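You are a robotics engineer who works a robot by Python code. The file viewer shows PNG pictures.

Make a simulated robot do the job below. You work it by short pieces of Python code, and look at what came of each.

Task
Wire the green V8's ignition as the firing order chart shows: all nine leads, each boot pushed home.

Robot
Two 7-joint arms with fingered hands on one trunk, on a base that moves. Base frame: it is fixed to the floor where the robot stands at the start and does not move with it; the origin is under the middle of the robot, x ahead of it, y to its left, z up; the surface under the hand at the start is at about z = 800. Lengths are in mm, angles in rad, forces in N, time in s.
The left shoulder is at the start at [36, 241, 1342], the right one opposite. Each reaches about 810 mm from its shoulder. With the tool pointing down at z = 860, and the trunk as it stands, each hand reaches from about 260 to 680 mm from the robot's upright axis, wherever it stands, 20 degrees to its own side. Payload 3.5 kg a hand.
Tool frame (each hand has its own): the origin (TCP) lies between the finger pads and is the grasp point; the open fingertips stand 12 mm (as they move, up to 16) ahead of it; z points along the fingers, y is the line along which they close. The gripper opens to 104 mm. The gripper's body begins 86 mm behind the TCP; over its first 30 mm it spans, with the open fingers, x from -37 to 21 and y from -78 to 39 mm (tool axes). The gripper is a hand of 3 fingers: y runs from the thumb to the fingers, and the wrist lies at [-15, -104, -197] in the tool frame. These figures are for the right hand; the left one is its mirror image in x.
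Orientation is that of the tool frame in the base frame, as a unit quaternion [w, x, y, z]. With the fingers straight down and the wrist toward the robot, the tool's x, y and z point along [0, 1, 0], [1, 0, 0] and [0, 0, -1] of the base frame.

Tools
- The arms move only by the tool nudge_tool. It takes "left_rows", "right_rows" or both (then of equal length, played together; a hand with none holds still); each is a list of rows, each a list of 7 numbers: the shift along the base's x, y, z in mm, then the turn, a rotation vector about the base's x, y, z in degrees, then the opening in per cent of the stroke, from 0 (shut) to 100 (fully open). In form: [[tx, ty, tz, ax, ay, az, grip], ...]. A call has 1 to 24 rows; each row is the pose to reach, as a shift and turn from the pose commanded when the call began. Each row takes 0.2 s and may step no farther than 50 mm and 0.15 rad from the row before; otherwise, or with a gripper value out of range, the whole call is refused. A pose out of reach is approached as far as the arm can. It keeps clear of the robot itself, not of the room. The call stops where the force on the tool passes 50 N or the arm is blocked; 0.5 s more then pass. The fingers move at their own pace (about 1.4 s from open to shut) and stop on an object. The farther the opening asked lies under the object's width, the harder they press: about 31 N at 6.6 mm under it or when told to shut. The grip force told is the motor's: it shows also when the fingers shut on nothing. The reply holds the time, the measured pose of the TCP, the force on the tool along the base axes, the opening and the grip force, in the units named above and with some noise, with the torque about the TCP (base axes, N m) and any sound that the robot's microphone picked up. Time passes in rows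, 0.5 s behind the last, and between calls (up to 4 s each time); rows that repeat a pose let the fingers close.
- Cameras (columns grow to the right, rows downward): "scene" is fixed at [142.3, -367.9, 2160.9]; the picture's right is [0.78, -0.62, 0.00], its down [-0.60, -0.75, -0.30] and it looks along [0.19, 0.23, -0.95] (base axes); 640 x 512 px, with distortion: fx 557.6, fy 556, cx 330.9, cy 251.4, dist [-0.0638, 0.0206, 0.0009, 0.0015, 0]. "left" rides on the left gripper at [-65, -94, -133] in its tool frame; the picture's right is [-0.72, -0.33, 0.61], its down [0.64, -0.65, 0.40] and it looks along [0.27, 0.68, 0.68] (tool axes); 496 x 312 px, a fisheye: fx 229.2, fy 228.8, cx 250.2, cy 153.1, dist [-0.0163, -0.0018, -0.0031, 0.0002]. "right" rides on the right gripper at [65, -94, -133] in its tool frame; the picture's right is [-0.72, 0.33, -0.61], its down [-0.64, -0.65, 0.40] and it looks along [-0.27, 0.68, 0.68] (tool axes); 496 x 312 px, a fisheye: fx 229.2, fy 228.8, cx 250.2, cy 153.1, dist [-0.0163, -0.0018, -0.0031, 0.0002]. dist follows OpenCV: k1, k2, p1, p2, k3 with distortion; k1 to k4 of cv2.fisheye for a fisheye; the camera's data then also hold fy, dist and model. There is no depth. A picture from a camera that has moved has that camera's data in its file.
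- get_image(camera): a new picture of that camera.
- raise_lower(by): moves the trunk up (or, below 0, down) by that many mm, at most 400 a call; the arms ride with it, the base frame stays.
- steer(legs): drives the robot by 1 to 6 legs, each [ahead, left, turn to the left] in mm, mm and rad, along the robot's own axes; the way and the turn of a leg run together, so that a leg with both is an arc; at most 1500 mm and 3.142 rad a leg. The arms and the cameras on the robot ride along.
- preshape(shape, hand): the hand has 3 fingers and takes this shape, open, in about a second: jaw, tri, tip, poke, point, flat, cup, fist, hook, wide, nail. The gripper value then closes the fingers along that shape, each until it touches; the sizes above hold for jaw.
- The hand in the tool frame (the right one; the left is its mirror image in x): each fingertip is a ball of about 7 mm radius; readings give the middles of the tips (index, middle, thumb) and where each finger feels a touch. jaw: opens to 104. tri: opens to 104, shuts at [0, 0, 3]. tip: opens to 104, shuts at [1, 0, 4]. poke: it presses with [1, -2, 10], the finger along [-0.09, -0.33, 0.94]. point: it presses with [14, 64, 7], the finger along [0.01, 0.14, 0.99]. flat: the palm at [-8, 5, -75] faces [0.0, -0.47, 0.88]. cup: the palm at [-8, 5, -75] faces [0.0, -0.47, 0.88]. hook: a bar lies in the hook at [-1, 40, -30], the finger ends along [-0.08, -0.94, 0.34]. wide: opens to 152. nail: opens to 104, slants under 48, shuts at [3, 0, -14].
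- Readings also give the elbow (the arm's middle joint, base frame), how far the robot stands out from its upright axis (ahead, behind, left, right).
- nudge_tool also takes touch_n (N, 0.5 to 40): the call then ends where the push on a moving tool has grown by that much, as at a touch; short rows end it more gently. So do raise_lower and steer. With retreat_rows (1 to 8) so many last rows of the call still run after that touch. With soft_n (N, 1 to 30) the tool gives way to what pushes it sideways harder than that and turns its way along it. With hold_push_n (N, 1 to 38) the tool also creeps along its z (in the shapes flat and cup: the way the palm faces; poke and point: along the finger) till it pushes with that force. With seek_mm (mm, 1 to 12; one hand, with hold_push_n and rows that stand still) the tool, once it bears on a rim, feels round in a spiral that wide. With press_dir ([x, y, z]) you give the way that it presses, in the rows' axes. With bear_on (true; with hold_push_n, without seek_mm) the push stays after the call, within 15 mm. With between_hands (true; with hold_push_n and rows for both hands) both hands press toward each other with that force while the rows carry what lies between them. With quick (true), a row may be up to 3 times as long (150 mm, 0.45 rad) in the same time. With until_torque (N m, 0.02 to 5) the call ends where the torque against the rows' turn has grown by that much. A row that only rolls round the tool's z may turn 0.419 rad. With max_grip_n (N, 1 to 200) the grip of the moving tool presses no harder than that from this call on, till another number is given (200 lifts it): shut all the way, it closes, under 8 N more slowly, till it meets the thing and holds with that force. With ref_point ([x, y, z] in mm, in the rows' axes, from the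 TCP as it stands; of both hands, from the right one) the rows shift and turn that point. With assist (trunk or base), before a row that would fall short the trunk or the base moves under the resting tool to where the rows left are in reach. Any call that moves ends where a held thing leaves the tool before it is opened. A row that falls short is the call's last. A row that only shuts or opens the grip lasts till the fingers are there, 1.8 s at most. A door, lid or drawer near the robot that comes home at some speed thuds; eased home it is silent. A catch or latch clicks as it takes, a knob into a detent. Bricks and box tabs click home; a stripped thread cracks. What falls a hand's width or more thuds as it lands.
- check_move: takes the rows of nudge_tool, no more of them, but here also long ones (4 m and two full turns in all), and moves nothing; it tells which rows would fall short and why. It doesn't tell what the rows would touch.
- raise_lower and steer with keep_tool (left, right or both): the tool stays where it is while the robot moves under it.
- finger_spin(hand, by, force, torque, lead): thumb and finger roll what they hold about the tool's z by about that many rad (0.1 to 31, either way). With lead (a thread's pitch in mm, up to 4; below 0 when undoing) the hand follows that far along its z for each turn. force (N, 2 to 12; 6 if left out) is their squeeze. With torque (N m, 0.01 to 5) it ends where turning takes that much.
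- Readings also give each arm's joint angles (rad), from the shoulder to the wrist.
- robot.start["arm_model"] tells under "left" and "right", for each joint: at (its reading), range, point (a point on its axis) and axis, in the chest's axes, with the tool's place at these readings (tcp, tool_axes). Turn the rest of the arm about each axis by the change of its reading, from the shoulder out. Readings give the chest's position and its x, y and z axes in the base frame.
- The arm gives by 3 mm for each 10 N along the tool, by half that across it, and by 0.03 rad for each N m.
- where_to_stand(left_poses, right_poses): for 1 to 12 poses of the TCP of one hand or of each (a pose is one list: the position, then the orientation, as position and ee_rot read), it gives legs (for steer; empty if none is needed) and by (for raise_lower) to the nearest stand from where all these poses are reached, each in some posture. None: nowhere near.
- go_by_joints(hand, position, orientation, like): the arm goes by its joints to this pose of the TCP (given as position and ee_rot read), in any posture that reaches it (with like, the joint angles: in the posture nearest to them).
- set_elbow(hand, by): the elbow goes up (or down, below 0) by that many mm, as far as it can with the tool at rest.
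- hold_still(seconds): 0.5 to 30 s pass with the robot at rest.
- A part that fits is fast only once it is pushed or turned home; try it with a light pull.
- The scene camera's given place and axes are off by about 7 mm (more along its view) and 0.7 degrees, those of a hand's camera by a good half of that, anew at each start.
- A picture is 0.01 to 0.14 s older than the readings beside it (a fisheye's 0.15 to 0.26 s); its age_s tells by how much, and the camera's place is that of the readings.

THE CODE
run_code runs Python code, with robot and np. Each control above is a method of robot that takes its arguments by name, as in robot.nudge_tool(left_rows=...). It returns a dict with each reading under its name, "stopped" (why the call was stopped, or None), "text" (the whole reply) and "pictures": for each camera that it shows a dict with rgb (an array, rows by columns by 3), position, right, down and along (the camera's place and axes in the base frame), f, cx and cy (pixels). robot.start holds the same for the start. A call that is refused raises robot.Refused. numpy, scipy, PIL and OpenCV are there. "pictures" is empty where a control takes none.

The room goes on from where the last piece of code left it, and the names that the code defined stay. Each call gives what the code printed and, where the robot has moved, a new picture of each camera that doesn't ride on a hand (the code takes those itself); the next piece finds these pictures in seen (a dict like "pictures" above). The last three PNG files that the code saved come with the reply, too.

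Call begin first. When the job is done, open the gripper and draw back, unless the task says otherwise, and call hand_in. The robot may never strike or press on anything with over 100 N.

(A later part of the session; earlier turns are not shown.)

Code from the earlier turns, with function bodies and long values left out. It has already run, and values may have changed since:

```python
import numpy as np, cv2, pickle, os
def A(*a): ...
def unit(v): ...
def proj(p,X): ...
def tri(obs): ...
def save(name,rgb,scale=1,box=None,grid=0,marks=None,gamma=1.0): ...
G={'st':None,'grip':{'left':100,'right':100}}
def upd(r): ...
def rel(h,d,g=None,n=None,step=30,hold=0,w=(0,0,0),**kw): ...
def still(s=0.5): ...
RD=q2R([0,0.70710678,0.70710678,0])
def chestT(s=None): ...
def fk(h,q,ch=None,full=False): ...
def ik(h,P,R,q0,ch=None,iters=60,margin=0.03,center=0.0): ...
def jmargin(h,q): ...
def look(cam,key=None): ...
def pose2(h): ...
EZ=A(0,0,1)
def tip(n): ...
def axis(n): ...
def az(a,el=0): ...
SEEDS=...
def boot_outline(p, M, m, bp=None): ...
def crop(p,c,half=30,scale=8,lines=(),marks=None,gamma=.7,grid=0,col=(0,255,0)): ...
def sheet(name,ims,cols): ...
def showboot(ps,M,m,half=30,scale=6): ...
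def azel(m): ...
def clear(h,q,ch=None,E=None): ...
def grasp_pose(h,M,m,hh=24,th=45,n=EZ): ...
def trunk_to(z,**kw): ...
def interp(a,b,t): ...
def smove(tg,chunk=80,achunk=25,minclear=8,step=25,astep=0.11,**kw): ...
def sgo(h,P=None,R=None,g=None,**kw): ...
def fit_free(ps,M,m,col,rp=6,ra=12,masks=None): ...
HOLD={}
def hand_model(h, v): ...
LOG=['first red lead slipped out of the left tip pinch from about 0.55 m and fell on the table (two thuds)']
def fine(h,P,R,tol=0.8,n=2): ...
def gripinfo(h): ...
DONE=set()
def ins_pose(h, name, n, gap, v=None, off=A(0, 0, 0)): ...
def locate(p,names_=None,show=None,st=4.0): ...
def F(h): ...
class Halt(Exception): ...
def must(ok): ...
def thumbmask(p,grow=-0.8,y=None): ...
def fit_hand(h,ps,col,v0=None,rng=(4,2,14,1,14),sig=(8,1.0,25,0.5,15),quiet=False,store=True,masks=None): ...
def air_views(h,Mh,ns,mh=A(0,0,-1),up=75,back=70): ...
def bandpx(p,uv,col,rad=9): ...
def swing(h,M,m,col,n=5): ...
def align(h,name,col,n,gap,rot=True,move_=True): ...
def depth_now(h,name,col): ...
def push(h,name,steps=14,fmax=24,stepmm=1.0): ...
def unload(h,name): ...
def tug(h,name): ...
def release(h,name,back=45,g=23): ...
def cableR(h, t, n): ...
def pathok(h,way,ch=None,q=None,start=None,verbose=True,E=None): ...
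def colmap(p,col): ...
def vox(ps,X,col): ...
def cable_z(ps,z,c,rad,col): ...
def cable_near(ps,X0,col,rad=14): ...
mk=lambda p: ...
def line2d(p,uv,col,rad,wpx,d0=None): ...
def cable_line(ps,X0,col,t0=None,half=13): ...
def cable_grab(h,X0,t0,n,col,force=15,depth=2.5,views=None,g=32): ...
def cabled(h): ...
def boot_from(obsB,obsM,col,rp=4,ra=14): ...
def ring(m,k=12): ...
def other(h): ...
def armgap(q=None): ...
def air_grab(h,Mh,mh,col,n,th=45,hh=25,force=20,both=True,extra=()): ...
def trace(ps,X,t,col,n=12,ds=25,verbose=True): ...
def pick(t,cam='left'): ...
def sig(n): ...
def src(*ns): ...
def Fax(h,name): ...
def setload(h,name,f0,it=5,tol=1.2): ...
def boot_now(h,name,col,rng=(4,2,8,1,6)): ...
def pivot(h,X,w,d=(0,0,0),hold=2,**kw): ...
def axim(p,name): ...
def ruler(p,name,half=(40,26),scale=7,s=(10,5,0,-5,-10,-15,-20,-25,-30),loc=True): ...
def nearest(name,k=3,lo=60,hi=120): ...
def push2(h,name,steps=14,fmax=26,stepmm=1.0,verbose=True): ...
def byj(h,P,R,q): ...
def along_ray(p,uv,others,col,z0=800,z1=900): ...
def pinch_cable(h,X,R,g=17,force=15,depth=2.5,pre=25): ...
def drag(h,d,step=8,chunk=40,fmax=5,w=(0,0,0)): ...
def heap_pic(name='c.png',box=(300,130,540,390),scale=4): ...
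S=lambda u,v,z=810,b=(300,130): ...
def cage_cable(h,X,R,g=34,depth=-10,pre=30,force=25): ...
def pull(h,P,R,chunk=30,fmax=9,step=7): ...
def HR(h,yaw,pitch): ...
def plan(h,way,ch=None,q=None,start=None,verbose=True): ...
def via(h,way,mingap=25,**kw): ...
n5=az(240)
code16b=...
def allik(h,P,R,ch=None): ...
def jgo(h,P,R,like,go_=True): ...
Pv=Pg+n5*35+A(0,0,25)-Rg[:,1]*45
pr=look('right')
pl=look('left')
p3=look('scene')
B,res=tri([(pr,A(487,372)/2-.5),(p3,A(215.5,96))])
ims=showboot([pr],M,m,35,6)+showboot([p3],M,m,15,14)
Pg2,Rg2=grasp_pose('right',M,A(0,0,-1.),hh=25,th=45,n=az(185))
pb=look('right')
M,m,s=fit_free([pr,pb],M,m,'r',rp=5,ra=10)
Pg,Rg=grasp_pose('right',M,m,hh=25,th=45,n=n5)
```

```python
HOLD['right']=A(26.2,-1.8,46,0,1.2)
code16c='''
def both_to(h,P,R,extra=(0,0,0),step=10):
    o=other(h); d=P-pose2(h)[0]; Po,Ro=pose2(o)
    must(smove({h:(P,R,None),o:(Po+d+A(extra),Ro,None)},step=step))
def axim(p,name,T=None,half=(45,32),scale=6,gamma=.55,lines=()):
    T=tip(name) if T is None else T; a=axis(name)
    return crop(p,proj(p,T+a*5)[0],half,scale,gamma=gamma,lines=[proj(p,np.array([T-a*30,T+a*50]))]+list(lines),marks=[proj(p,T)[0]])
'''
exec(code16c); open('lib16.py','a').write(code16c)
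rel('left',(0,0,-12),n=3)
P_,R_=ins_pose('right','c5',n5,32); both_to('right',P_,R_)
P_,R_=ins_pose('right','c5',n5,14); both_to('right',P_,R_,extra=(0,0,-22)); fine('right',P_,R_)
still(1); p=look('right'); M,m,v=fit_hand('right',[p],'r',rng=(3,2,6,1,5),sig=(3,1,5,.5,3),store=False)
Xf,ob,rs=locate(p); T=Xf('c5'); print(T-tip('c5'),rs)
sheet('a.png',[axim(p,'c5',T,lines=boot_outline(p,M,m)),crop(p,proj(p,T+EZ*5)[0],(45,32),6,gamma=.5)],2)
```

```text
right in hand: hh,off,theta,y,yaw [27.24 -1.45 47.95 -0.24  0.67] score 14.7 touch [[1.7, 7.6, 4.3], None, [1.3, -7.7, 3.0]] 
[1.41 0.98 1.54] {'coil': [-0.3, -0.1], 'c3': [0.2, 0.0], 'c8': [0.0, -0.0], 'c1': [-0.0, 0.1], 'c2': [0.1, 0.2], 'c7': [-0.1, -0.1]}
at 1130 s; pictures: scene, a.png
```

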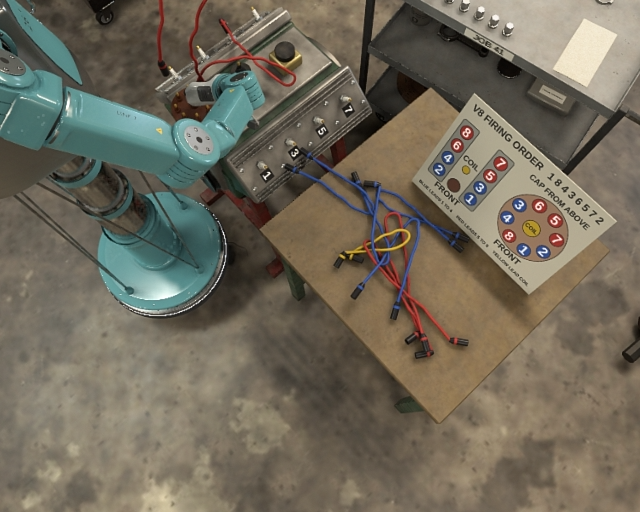

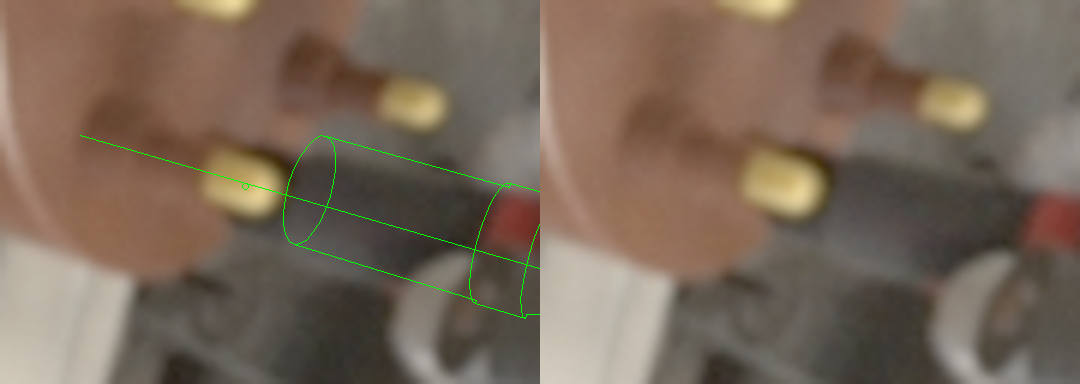

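```python
code16d='''
def gapnow(h,name,T=None):
    P,R=pose2(h); Mt,mt=hand_model(h,HOLD[h]); return float((P+R@Mt-(tip(name) if T is None else T))@axis(name))
def descend(h,name,to=-12,T=None,stepmm=2,touch=2.5):
    ax=axis(name)
    for i in range(20):
        g=gapnow(h,name,T)
        if g<to: break
        r=rel(h,-ax*stepmm,hold=2,touch_n=touch+2); f,fl=Fax(h,name)
        if f>touch or np.linalg.norm(fl)>1.0 or r['stopped']: print('  gap %.1f F %.1f'%(gapnow(h,name,T),f),fl.round(1))
        if f>touch or r['stopped']: break
        if np.linalg.norm(fl)>1.0: rel(h,unit(fl)*0.8,hold=1)
    print('descend ends at gap %.1f'%gapnow(h,name,T))
def seek(h,name,n=5,rad=2.5,T=None):
    P0=pose2(h)[0]; ax=axis(name)
    r=upd(robot.nudge_tool(**{h+'_rows':[[0,0,0,0,0,0,0]]*10},hold_push_n=n,seek_mm=rad,press_dir=list(map(float,-ax))))
    d=pose2(h)[0]-P0; print('seek:',r['stopped'],r.get('heard',''),'went %.1f'%(-d@ax),(d-ax*(d@ax)).round(1),'gap %.1f'%gapnow(h,name,T),Fax(h,name)); return r
'''
exec(code16d); open('lib16.py','a').write(code16d)
HOLD['right']=A(27,-1.8,44,0,0); print(gapnow('right','c5',T))
descend('right','c5',T=T)
still(.5); p=look('right'); sheet('a.png',[axim(p,'c5',T)],1)
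```

```text
11.492669287053786
  gap -4.9 F 2.6 [0.1 1.2 0. ]
descend ends at gap -4.9
at 1138 s; pictures: scene, a.png
```

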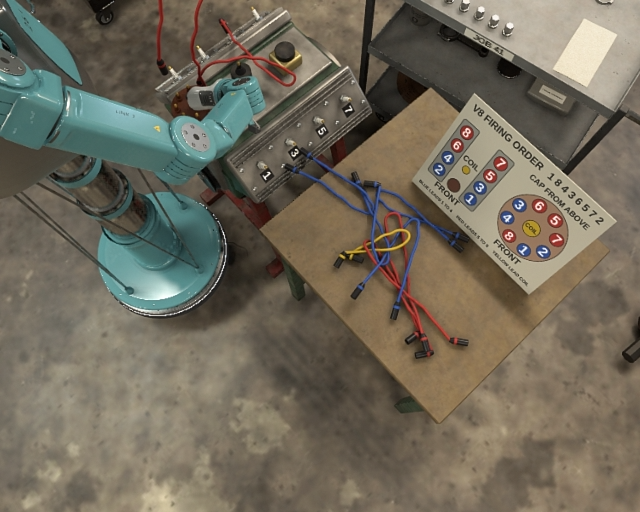

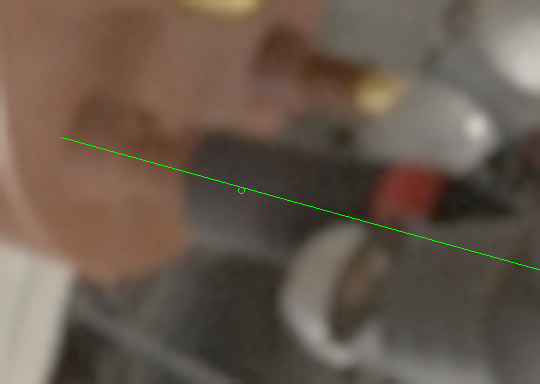

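```python
P,R=pose2('right'); up=unit(R[:,1]*.84+n5*.54)
rel('right',EZ*1.0+up*1.2,hold=2)
seek('right','c5',T=T)
still(.5); p=look('right'); sheet('a.png',[axim(p,'c5',T)],1); gripinfo('right')
```

```text
seek: None  went 4.4 [1.3 0.1 0. ] gap -9.2 (3.14, array([0.54, 1.23, 0.  ]))
right w 7.5 gf 20.4 tips [[0.4, 11.5, 4.1], [-8.1, -1.5, -57.7], [2.4, -13.7, 3.2]] touch [[1.0, 8.4, 4.0], None, [2.2, -7.7, 3.1]]
at 1157 s; pictures: scene, a.png
```

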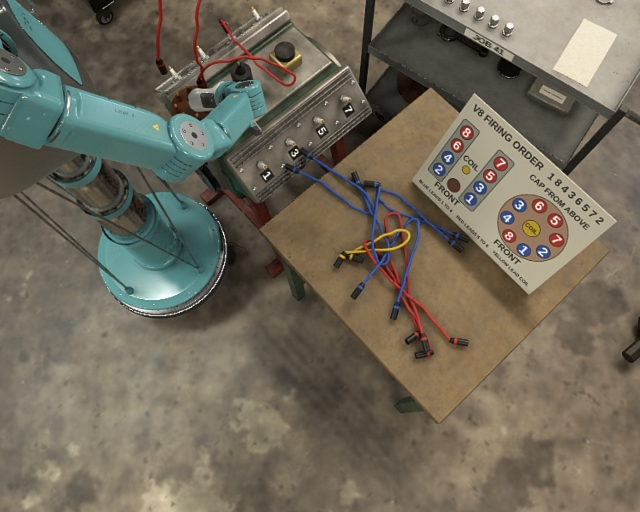

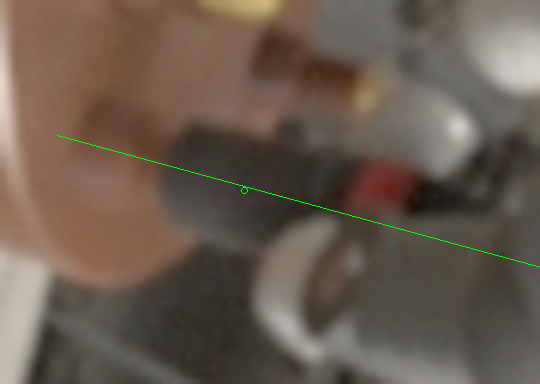

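```python
code16e='''
def mouth(h):
    P,R=pose2(h); Mt,mt=hand_model(h,HOLD[h]); return P+R@Mt,R@mt
def imgup(h):
    P,R=pose2(h); M,m=mouth(h); sx=1 if h=='right' else -1
    v=unit(M-(P+R@A(65*sx,-94,-133))); u=unit(np.cross(m,v)); return u*np.sign(u@R[:,1]),v
def push3(h,name,steps=14,fmax=16,stepmm=1.0,T=None,gain=0.45):
    ax=axis(name); P0=pose2(h)[0]; f,fl=Fax(h,name)
    for i in range(steps):
        nl=np.linalg.norm(fl); lat=fl*gain*max(0,1-0.6/max(nl,1e-6))*1.3
        if np.linalg.norm(lat)>1.5: lat=unit(lat)*1.5
        r=rel(h,-ax*(stepmm if f<fmax else 0)+lat,hold=2); f,fl=Fax(h,name); d=pose2(h)[0]-P0
        print('%2d gap %.1f'%(i+1,gapnow(h,name,T)),(d-ax*(d@ax)).round(1),'F %.1f'%f,fl.round(1),r.get('heard',''),r[h+'_grip_width'],r[h+'_fingertips'][2])
        if r.get('heard'): return r['heard']
        if r['stopped'] or (f>fmax and np.linalg.norm(fl)<1.2): break
    return None
'''
exec(code16e); open('lib16.py','a').write(code16e)
M,m=mouth('right'); up,vw=imgup('right')
pivot('right',M,unit(np.cross(m,up))*5); print(Fax('right','c5'))
still(.5); pa=look('right')
print(push3('right','c5',steps=8,fmax=11,T=T))
still(.5); p=look('right'); sheet('a.png',[axim(pa,'c5',T),axim(p,'c5',T)],2); gripinfo('right')
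```

```text
(0.33, array([-1.87,  0.59,  0.  ]))
 1 gap -9.9 [-0.2  0.   0. ] F 2.2 [-1.2  0.8  0. ]  7.7 [0.8, -13.6, 3.4]
 2 gap -10.4 [-0.6  1.2  0. ] F 3.8 [-1.5 -0.   0. ]  7.3 [0.0, -12.8, 2.7]
 3 gap -11.7 [-2.5  0.3  0. ] F 5.3 [-1.2  0.4  0. ]  7.4 [-0.7, -12.5, 2.5]
 4 gap -12.0 [-2.2 -0.3  0. ] F 7.2 [-1.1  0.8  0. ]  7.6 [-0.7, -12.5, 2.5]
 5 gap -11.8 [-2.   0.1  0. ] F 7.6 [-1.   0.9  0. ]  7.7 [-0.7, -12.5, 2.5]
 6 gap -11.9 [-2.2  0.4  0. ] F 8.3 [-0.6 -0.4  0. ]  7.0 [-0.7, -12.5, 2.5]
 7 gap -12.2 [-1.6  0.8  0. ] F 10.5 [-0.3 -0.9  0. ]  7.2 [-0.7, -12.5, 2.5]
 8 gap -13.2 [-2.7  0.1  0. ] F 11.6 [ 0.5 -1.   0. ]  7.3 [-0.7, -12.5, 2.5]
None
right w 7.3 gf 20.1 tips [[0.4, 11.5, 4.1], [-8.1, -1.5, -57.7], [0.3, -11.7, 3.1]] touch [[1.2, 9.6, 4.1], None, [-0.7, -8.4, 3.0]]
at 1164 s; pictures: scene, a.png
```

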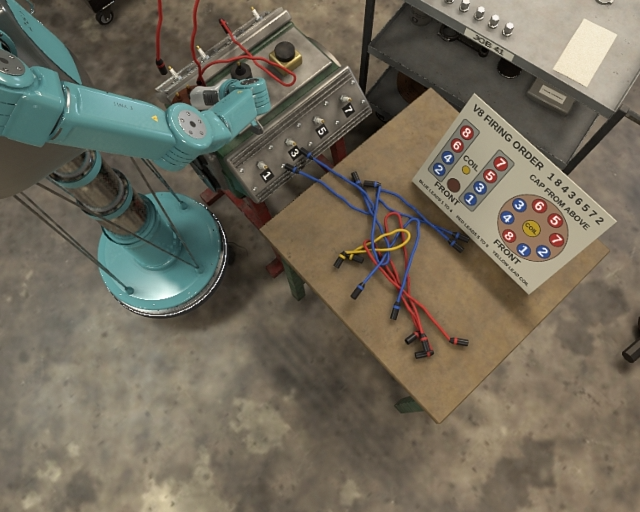

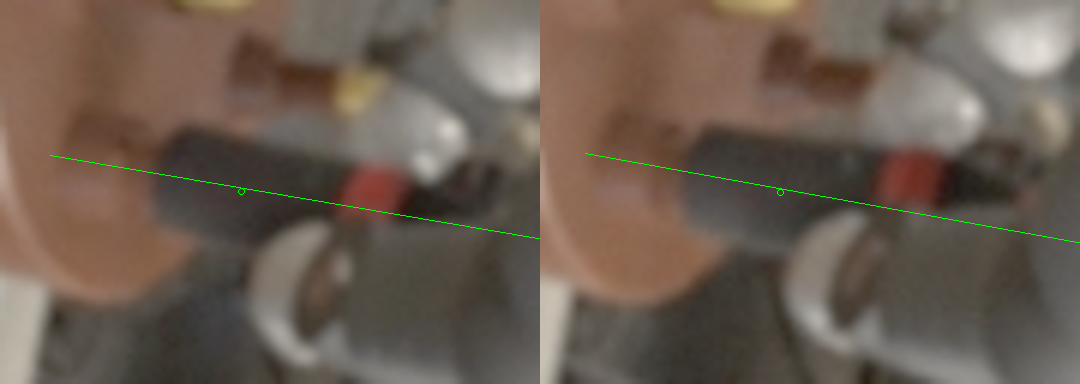

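```python
up,vw=imgup('right')
r=rel('right',-up*1.8,hold=2); print(Fax('right','c5'),r.get('heard'))
print(push2('right','c5',steps=6,fmax=15.5))
still(.5); p=look('right'); sheet('a.png',[axim(p,'c5',T)],1); gripinfo('right')
```

```text
(12.02, array([-1.02, -0.26,  0.  ])) None
 1 went 0.4 [0.1 0.2 0. ] F 13.0 [-0.4 -0.8  0. ]  7.3 20.1 [0.3, -11.7, 3.1]
 2 went 0.8 [0.4 0.8 0. ] F 15.1 [-1.1 -1.4  0. ]  7.3 20.0 [0.3, -11.7, 3.1]
 3 went 4.0 [ 1.4 -0.7  0. ] F 11.4 [-0.7 -0.8  0. ] snap 7.3 19.8 [0.5, -11.4, 3.3]
snap
right w 7.3 gf 19.7 tips [[0.4, 11.5, 4.1], [-8.1, -1.5, -57.7], [0.5, -11.4, 3.3]] touch [[0.5, 8.6, 4.3], None, [1.1, -7.3, 2.9]]
at 1168 s; pictures: scene, a.png
```

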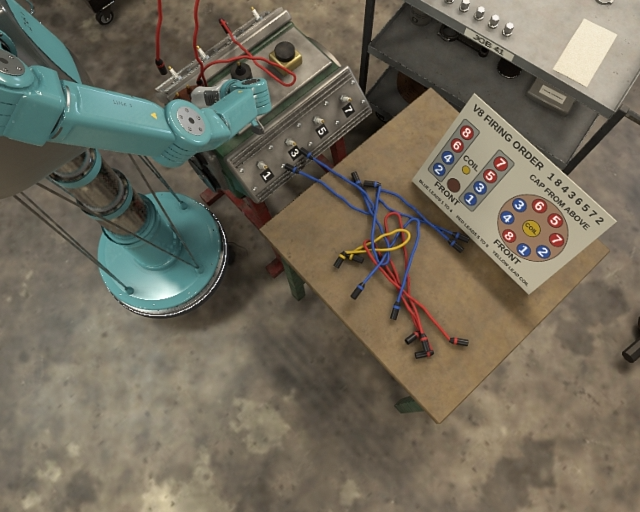

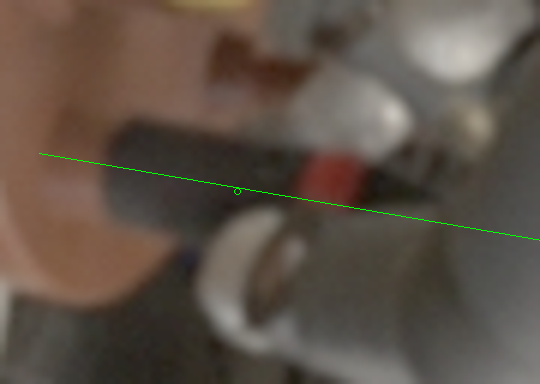

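```python
code16f='''
def finish(h,name,back=35,g=21):
    ax=axis(name); push2(h,name,steps=3,fmax=14.5,verbose=False); print('home push %.1f'%Fax(h,name)[0])
    setload(h,name,0,it=6); P0=pose2(h)[0]
    for i in range(4):
        r=rel(h,ax*1.2,hold=2); f=Fax(h,name)[0]
        if f<-3: break
    print('pull %.1f'%f,'moved %.1f'%((pose2(h)[0]-P0)@ax),r.get('heard',''))
    ok=f<-2.4
    if not ok: print('NOT HELD?'); return False
    setload(h,name,0); f,fl=Fax(h,name)
    if np.linalg.norm(fl)>1: rel(h,fl*.4,hold=1)
    rel(h,(0,0,0),g=g,hold=1,max_grip_n=200)
    P,R=pose2(h); nn=unit(-R[:,2]-ax*(-R[:,2]@ax))
    r=rel(h,nn*back*.8+ax*back*.35,n=6,touch_n=5); print('released',F(h),r.get('heard',''))
    DONE.add(name); return True
'''
exec(code16f); open('lib16.py','a').write(code16f)
finish('right','c5')
P,R=pose2('right'); must(sgo('right',P+n5*40+A(0,0,35),R,g=36)); still(1)
p=look('right'); pl=look('left'); p3=look('scene')
sheet('a.png',[ruler(p,'c5',half=(50,36),scale=6)],1); save('b.png',pl['rgb'],2)
```

```text
home push 16.3
pull -2.4 moved 1.0 
released [-0.2  0.2 -0.1] 
c5 [1.1 1.6 0.3] {'c0': [0.4, 0.1], 'c3': [-0.3, -0.2], 'c4': [0.1, 0.0], 'c8': [0.0, 0.1], 'c1': [-0.2, -0.1], 'c2': [-0.0, -0.0]} dist 259 view 65
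at 1182 s; pictures: scene, a.png, b.png
```

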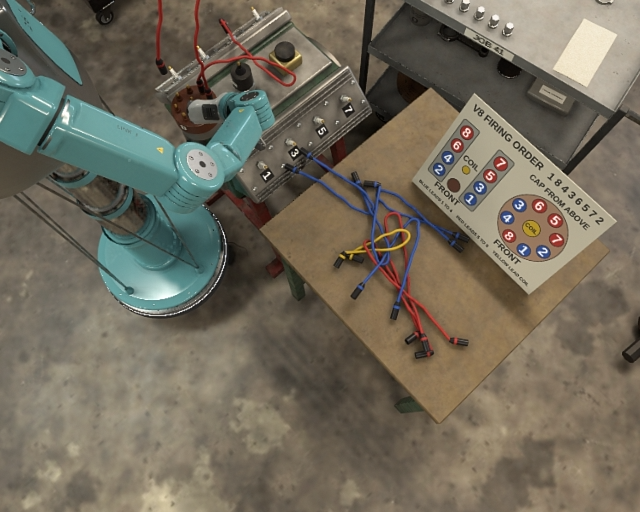

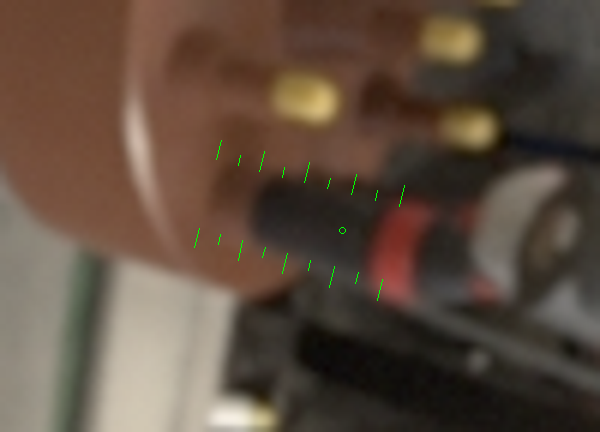

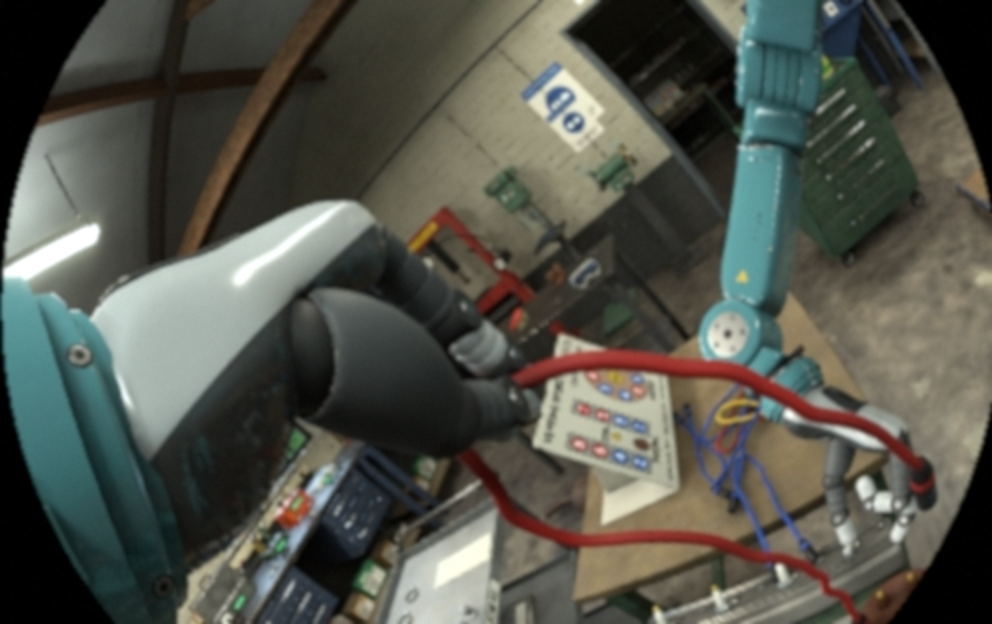

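```python
P,R=pose2('right'); nG=az(170)
Pg,Rg=grasp_pose('right',A(590,280,990),A(0,0,-1.),hh=25,th=45,n=nG)
via('right',[(P+A(30,-110,30),R),(A(470,170,1070),Rg)])
trunk_to(1470,keep_tool='both')
for yaw in (-45,-30,-15,0):
    print(yaw,[(o[1:]) for o in allik('left',A(600,380,1255),HR('left',yaw,35))][:1])
RH=HR('left',-25,35); P0,R0=pose2('left')
via('left',[(A(510,420,1320),interp((P0,R0),(P0,RH),.5)[1]),(A(595,385,1255),RH)],step=8,astep=0.05)
print(F('left')); still(3); pl=look('left'); pr=look('right'); p3=look('scene')
save('a.png',pl['rgb'],2); save('b.png',pr['rgb'],2)
```

```text
right path: margin 0.67 clear 143 armgap 319 [ 0.5  1.1 -1.2  1.6 -0.8  0.1  0.7]
-45 [(0.66, 309, 248)]
-30 [(0.56, 306, 215)]
-15 [(0.44, 307, 184)]
0 [(0.28, 310, 158)]
left path: margin 0.40 clear 306 armgap 208 [ 0.8 -0.  -0.9  1.5 -0.1 -0.9  0.7]
[ 0.4  0.3 -0.3]
at 1201 s; pictures: scene, a.png, b.png
```

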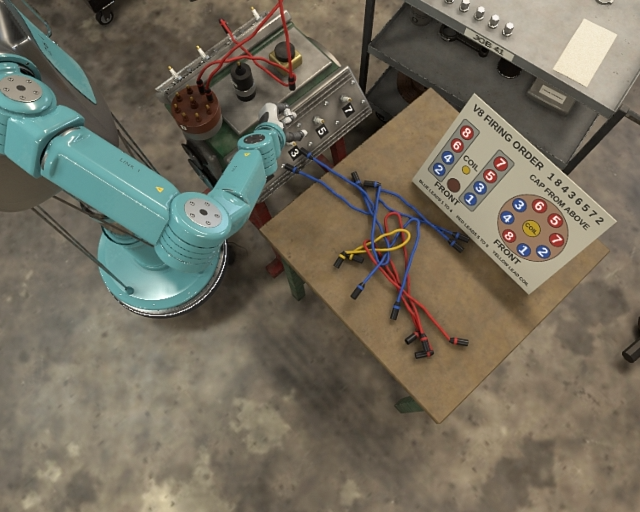

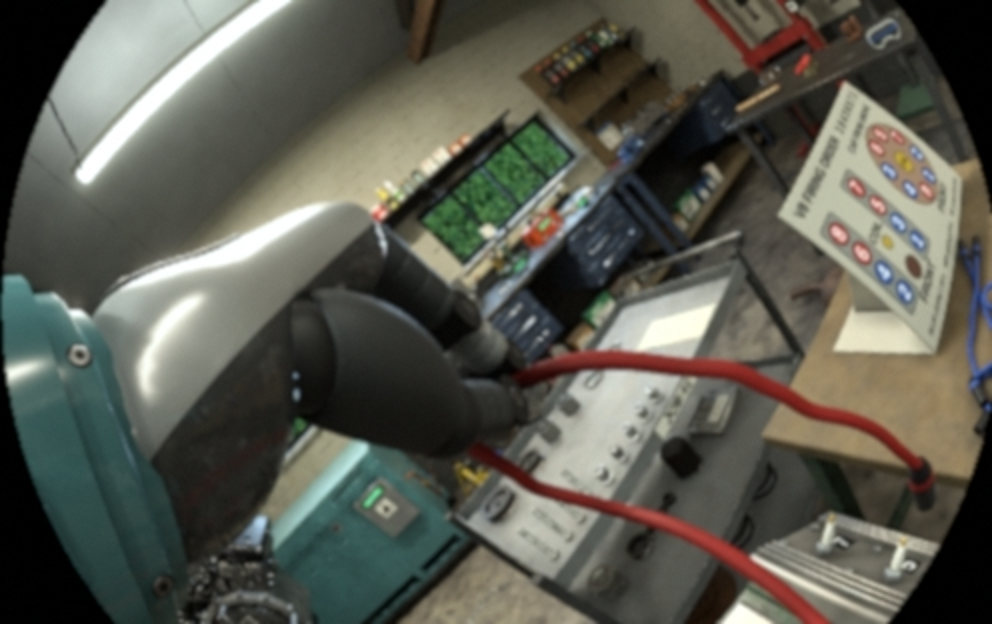

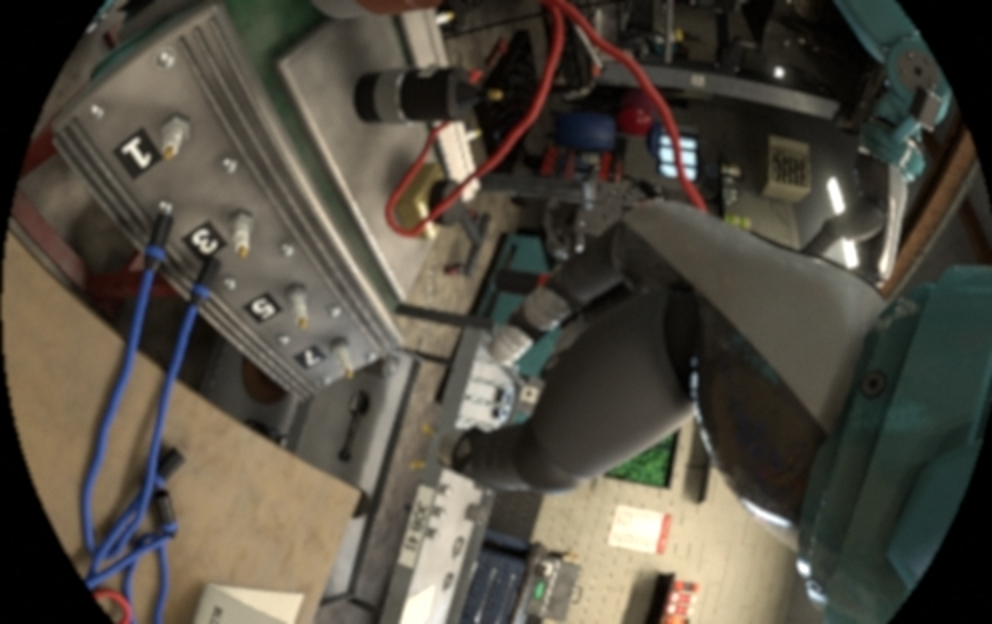

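```python
B,res=tri([(pl,A(922,482)/2-.5),(p3,A(292.5,82)),(pr,A(541,283)/2-.5)]); print(B,res)
code16g='''
def view_pose(h,M,n,back=45,up=30,side=45):
    Pg,Rg=grasp_pose(h,M,A(0,0,-1.),hh=25,th=45,n=n); return Pg+n*back+EZ*up-Rg[:,1]*side,Rg
def two_views(h,M,col,a1,a2,extra=(),rp=8):
    via(h,[view_pose(h,M,az(a1),back=70,up=35)]); via(h,[view_pose(h,M,az(a1))]); still(.7); pa=look(h)
    via(h,[view_pose(h,M,az(a2))]); still(.7); pb=look(h)
    M2,m2,s=fit_free([pa,pb]+list(extra),M,A(0,0,-1.),col,rp=rp,ra=12); print('boot',M2.round(1),azel(m2),'score %.1f'%s)
    sheet('a.png',showboot([pa,pb]+list(extra),M2,m2,35,6),3)
    return M2,m2,[pa,pb]
'''
exec(code16g); open('lib16.py','a').write(code16g)
M,m,vs=two_views('right',B+A(0,0,-30.5),'r',220,170,extra=[pl])
```

```text
[ 528.26  274.62 1058.2 ] [[-0.29 -0.87]
 [-2.17 -1.33]
 [-1.05  0.29]]
right path: margin 0.78 clear 239 armgap 208 [ 0.9  0.9 -1.2  1.1 -0.8  1.2  0.3]
right path: margin 0.80 clear 259 armgap 207 [ 1.   0.8 -1.3  0.9 -0.7  1.2  0.3]
right path: margin 0.33 clear 198 armgap 152 [ 1.4  1.  -2.2  1.9 -0.6 -0.4  1. ]
  off right 4.2 mm 0.3 deg
boot [ 530.1  272.5 1031.7] (299.9, -88.5) score 27.4
at 1210 s; pictures: scene, a.png
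```

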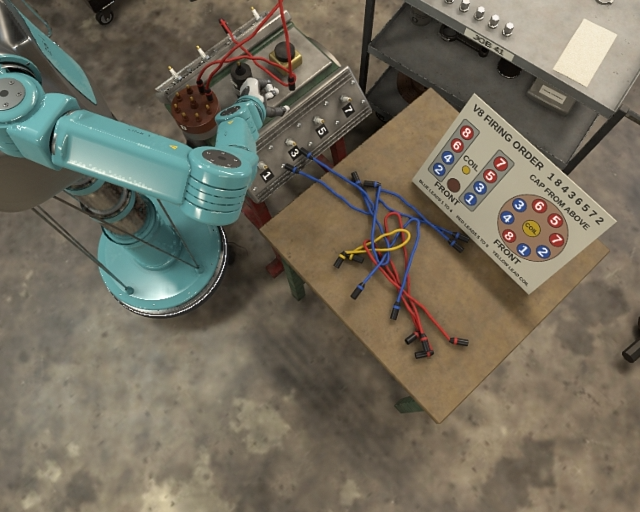

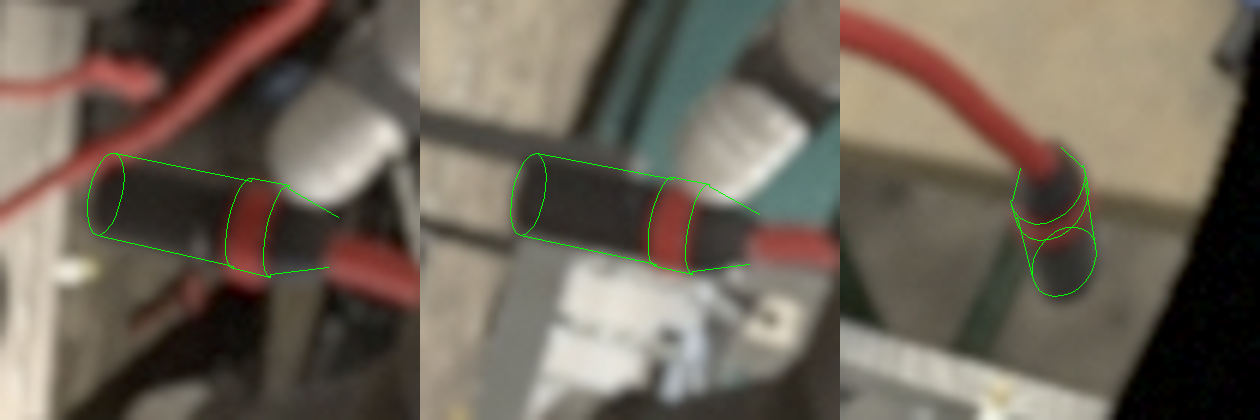

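```python
r=air_grab('right',M,m,'r',az(170),th=45,hh=26,force=22,both=False,extra=vs); print(F('left'),F('right'))
Pl,Rl=pose2('left'); Pr,Rr=pose2('right')
rel('left',(10,0,-25),n=4)
RH=HR('left',-25,10)
print(plan('left',[(A(640,385,1120),RH)]))
must(smove({'left':(A(640,385,1120),RH,None),'right':(Pr+A(40,-30,-70),Rr,None)},step=10,astep=0.05)); gripinfo('right'); print(armgap())
still(.5); p=look('right'); fit_hand('right',[p],'r'); pl=look('left'); save('b.png',pl['rgb'],2)
```

```text
boot [ 531.28  272.8  1031.88] (332.1, -88.9) score 34.6 in tool [26.64  1.41 44.9  -0.14  0.42]
4 right w 6.6 gf 3.7 tips [[0.8, 10.5, 4.7], [-8.4, -3.5, -52.4], [-0.2, -16.3, 4.1]] touch [[0.5, 6.3, 5.3], None, [0.3, -9.9, 4.7]]
22 right w 5.2 gf 22.1 tips [[0.3, 10.3, 4.4], [-8.6, -3.2, -58.4], [-0.3, -13.4, 3.3]] touch [[-0.1, 5.4, 4.8], None, [-0.9, -9.8, 3.9]]
right in hand: hh,off,theta,y,yaw [26.26 -2.5  38.18 -0.27 -5.18] score 20.2 touch [[0.8, 5.7, 5.0], None, [-1.2, -9.7, 4.1]] 
[ 0.07  0.24 -0.46] [ 0.18 -0.23 -0.23]
left path: margin 0.16 clear 231 armgap 85 [ 1.1 -0.2 -1.1  0.6  0.5 -0.7  0.5]
(array([ 1.08, -0.24, -1.06,  0.56,  0.46, -0.69,  0.46]), np.float64(0.15972374859183944), 231, 85)
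  off right 4.0 mm 0.4 deg
right w 5.0 gf 22.0 tips [[0.3, 10.3, 4.4], [-8.6, -3.2, -58.4], [1.1, -14.1, 2.5]] touch [[0.8, 6.2, 4.5], None, [0.5, -10.4, 3.6]]
(156, 'cam', 'wrist')
right in hand: hh,off,theta,y,yaw [25.96 -1.89 38.62 -0.23 -8.13] score 19.8 touch [[0.8, 6.1, 4.2], None, [-1.0, -9.9, 4.7]]
at 1224 s; pictures: scene, a.png, b.png
```

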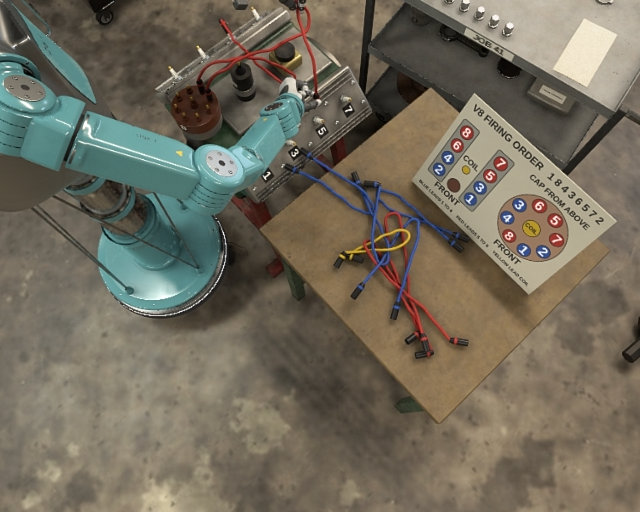

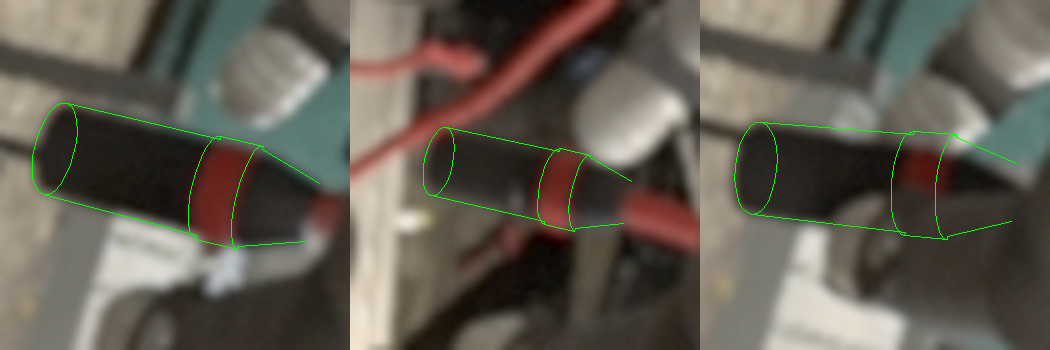

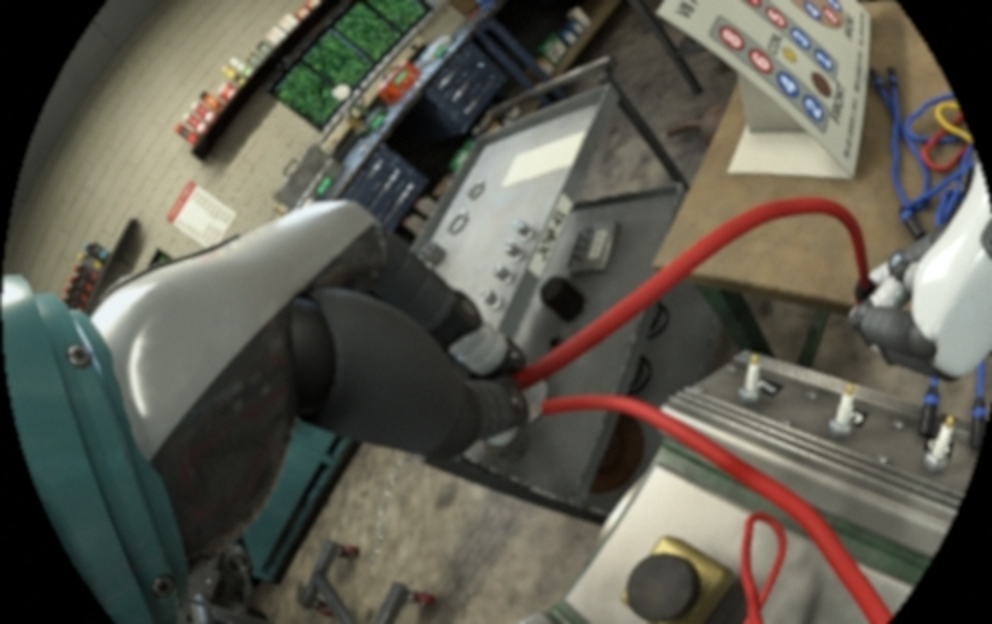

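```python
rel('left',(0,0,0),g=45,hold=2,max_grip_n=200)
Pl,Rl=pose2('left'); r=rel('left',-Rl[:,2]*60,n=4); print(r.get('heard'))
gripinfo('right')
via('left',[(A(600,500,1210),Rl)])
still(1); p=look('right'); M,m,v=fit_hand('right',[p],'r'); pl=look('left'); save('b.png',pl['rgb'],2); save('a.png',p['rgb'],2)
```

```text
None
right w 6.3 gf 10.1 tips [[0.7, 9.8, 4.5], [-7.6, -1.8, -58.5], [2.1, -13.7, 3.2]] touch [[-1.1, 4.8, 4.8], None, [1.3, -9.3, 5.3]]
left path: margin 0.51 clear 293 armgap 229 [ 1.3  0.4 -1.4  1.5  0.7 -1.   0.8]
STOPPED: stopped in row 3 (right hand): the held thing left the tool; the commanded pose is now the measured one
  off left 42.9 mm 0.2 deg
ABORT []
Traceback (most recent call last):
  File "code175", line 4, in <module>
    via('left',[(A(600,500,1210),Rl)])
    ~~~^^^^^^^^^^^^^^^^^^^^^^^^^^^^^^^
  File "code65", line 5, in must
    if ok is False or (isinstance(ok,dict) and ok.get('stopped')): raise Halt('stopped')
                                                                   ^^^^^^^^^^^^^^^^^^^^^
Halt: stopped
at 1228 s; pictures: scene
```

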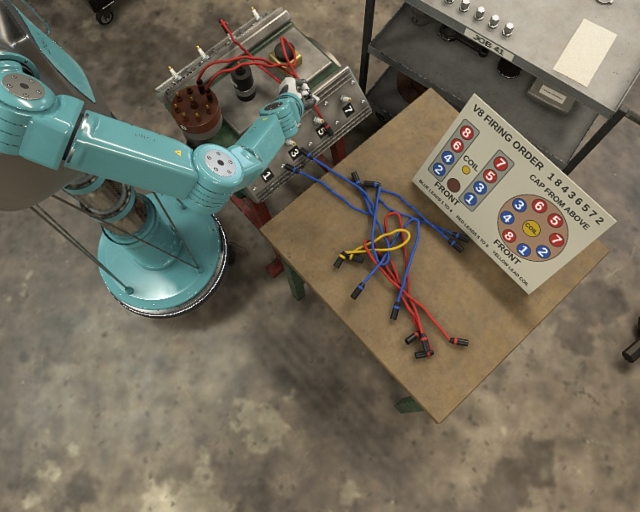

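```python
LOG.append('free boot of lead 5 slipped from right pinch and dropped ~0.15 m beside the right head')
still(1); gripinfo('right'); p=look('right'); pl=look('left'); p3=look('scene')
save('b.png',pl['rgb'],2); save('a.png',p['rgb'],2); save('c.png',p3['rgb'],5,(180,10,380,180))
```

```text
right w 0.0 gf 21.5 tips [[4.7, -9.2, -1.4], [-9.5, -2.8, -53.7], [-6.2, 3.9, -0.8]] touch None
at 1231 s; pictures: scene, b.png, a.png, c.png
```

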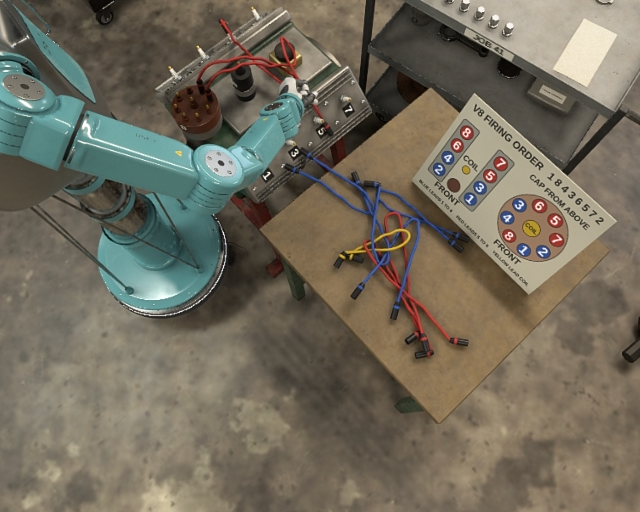

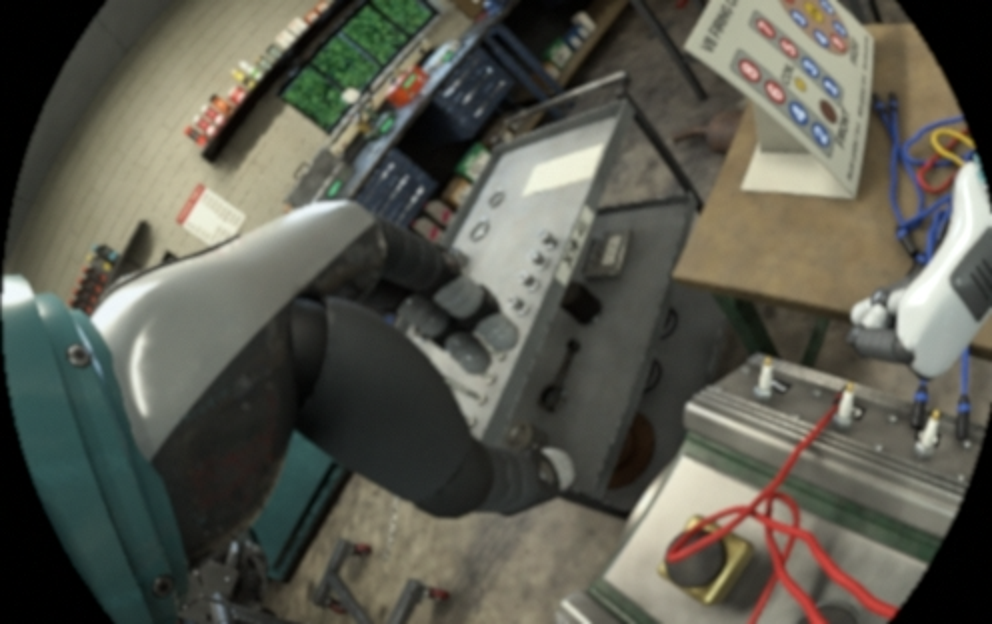

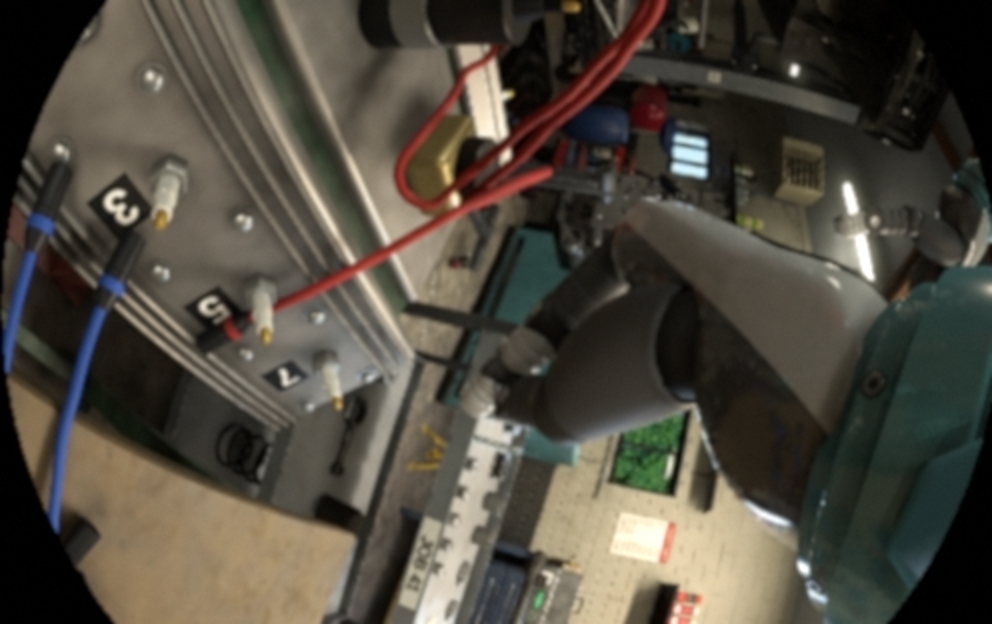

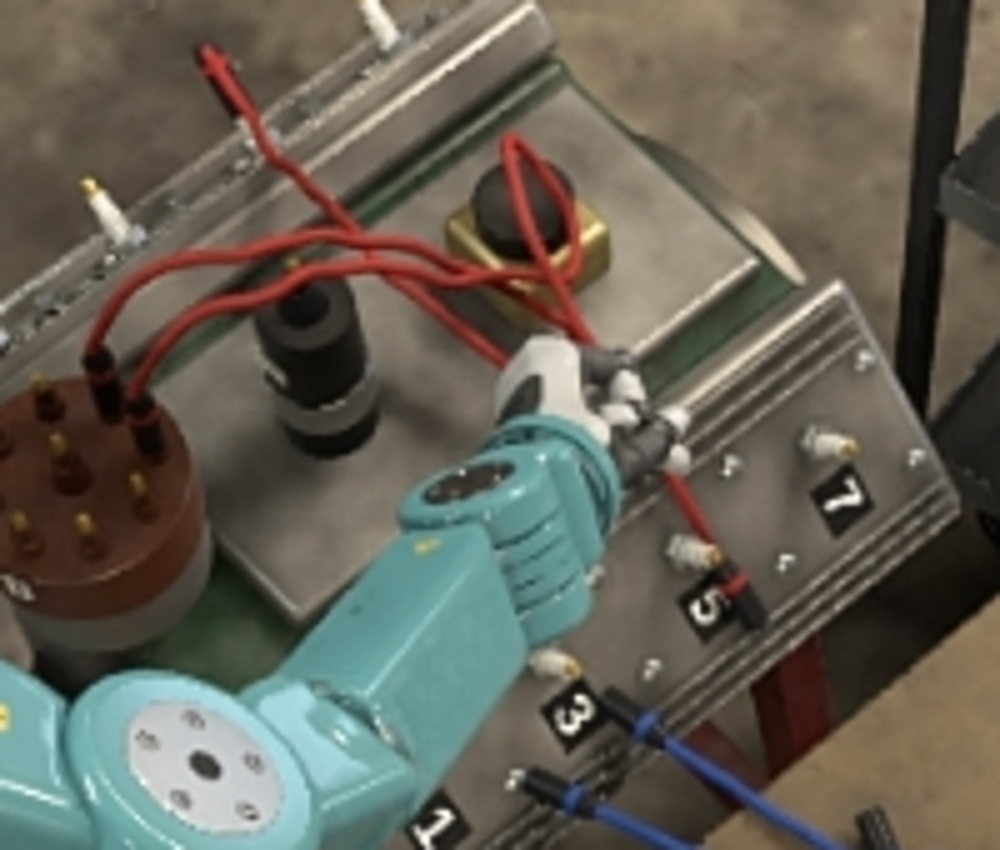

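```python
rel('right',(0,0,0),g=36,max_grip_n=200)
P,R=pose2('right'); via('right',[(P+A(-70,-70,50),R)]); still(.5); p3=look('scene'); pr=look('right')
save('c.png',p3['rgb'],5,(180,10,380,180))
for uv in [(830,412),(800,450),(775,485),(750,510),(720,528),(690,548),(672,555),(700,522),(735,510),(790,525),(830,568)]:
    print(uv,along_ray(pl,A(uv)/2-.5,[p,pr,p3],'r',780,1100))
```

```text
right path: margin 0.92 clear 185 armgap 221 [ 0.8  1.1 -1.5  1.6 -0.9  0.   1. ]
(830, 412) [array([606.2, 272.6, 836.5])]
(800, 450) [array([604.2, 327.6, 884. ])]
(775, 485) [array([601.1, 366.9, 910.5]), array([595.7, 368.4, 930. ])]
(750, 510) [array([620.6, 394.5, 870. ]), array([615. , 394.6, 889. ]), array([600.8, 394.9, 936.5])]
(720, 528) [array([634.2, 422.7, 876. ]), array([614.5, 419. , 935. ])]
(690, 548) [array([650. , 454.4, 869.5]), array([623.1, 444.5, 943. ])]
(672, 555) [array([662. , 470.5, 867.5]), array([640. , 460.8, 923.5])]
(700, 522) [array([641.6, 425.7, 911.5])]
(735, 510) [array([621.1, 401.3, 908.5]), array([612.6, 401. , 934.5])]
(790, 525) [array([578.1, 387.7, 869.5]), array([559. , 389.8, 966. ])]
(830, 568) [array([ 512.8,  400.1, 1002.5])]
at 1235 s; pictures: scene, c.png
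```

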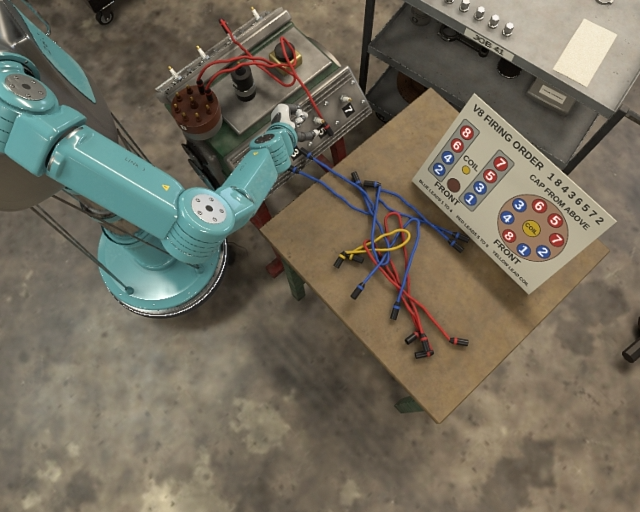

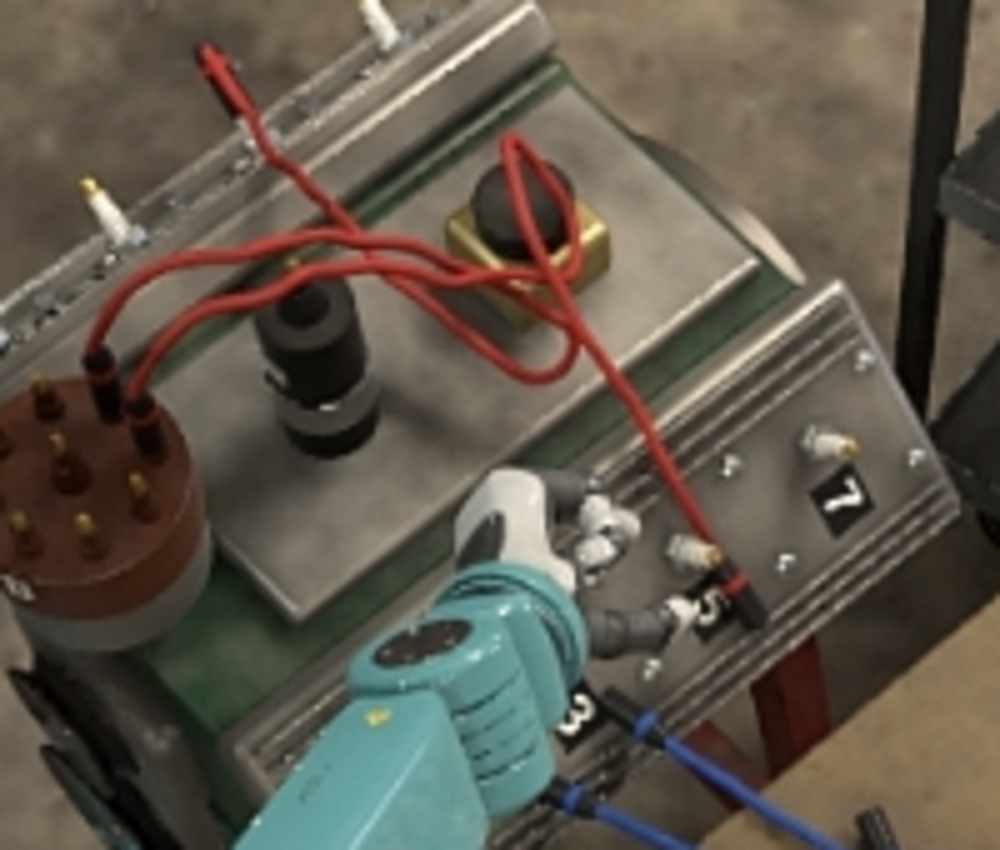

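```python
Ap,res=tri([(pl,A(673,556)/2-.5),(p3,A(180+511/5-.5,10+140/5-.5)),(p,A(549,175)/2-.5)]); print(Ap,res.round(1))
for uv in [(509,160),(516,195),(527,228),(545,268),(565,305),(590,350),(620,390)]:
    print(uv,along_ray(p3,A(180+uv[0]/5-.5,10+uv[1]/5-.5),[p,pl],'r',850,1080))
for uv in [(535,165),(560,195),(575,235),(565,270)]:
    print('other',uv,along_ray(p3,A(180+uv[0]/5-.5,10+uv[1]/5-.5),[p,pl],'r',850,1080))
save('a.png',pr['rgb'],2)
```

```text
[628.05 454.75 953.87] [[-0.2 -0.9]
 [ 0.2 -0.4]
 [-0.2 -1. ]]
(509, 160) [array([618.9, 445.1, 953. ])]
(516, 195) [array([617.7, 440.4, 930. ]), array([608.7, 425.4, 953. ])]
(527, 228) [array([605.9, 413.9, 940. ])]
(545, 268) [array([600.9, 392.4, 933.5])]
(565, 305) [array([610.5, 392. , 893. ]), array([608.2, 388.4, 899. ]), array([597.4, 371.2, 928. ])]
(590, 350) [array([597.1, 350.8, 911.5])]
(620, 390) [array([601.3, 331.9, 893. ])]
other (535, 165) [array([639.9, 454.3, 922.5])]
other (560, 195) [array([653.3, 453.9, 886.5])]
other (575, 235) [array([653. , 442.1, 864. ]), array([639.9, 421.6, 897. ])]
other (565, 270) [array([629. , 417.9, 879.5]), array([617.5, 399.6, 909.5])]
at 1235 s; pictures: a.png
```

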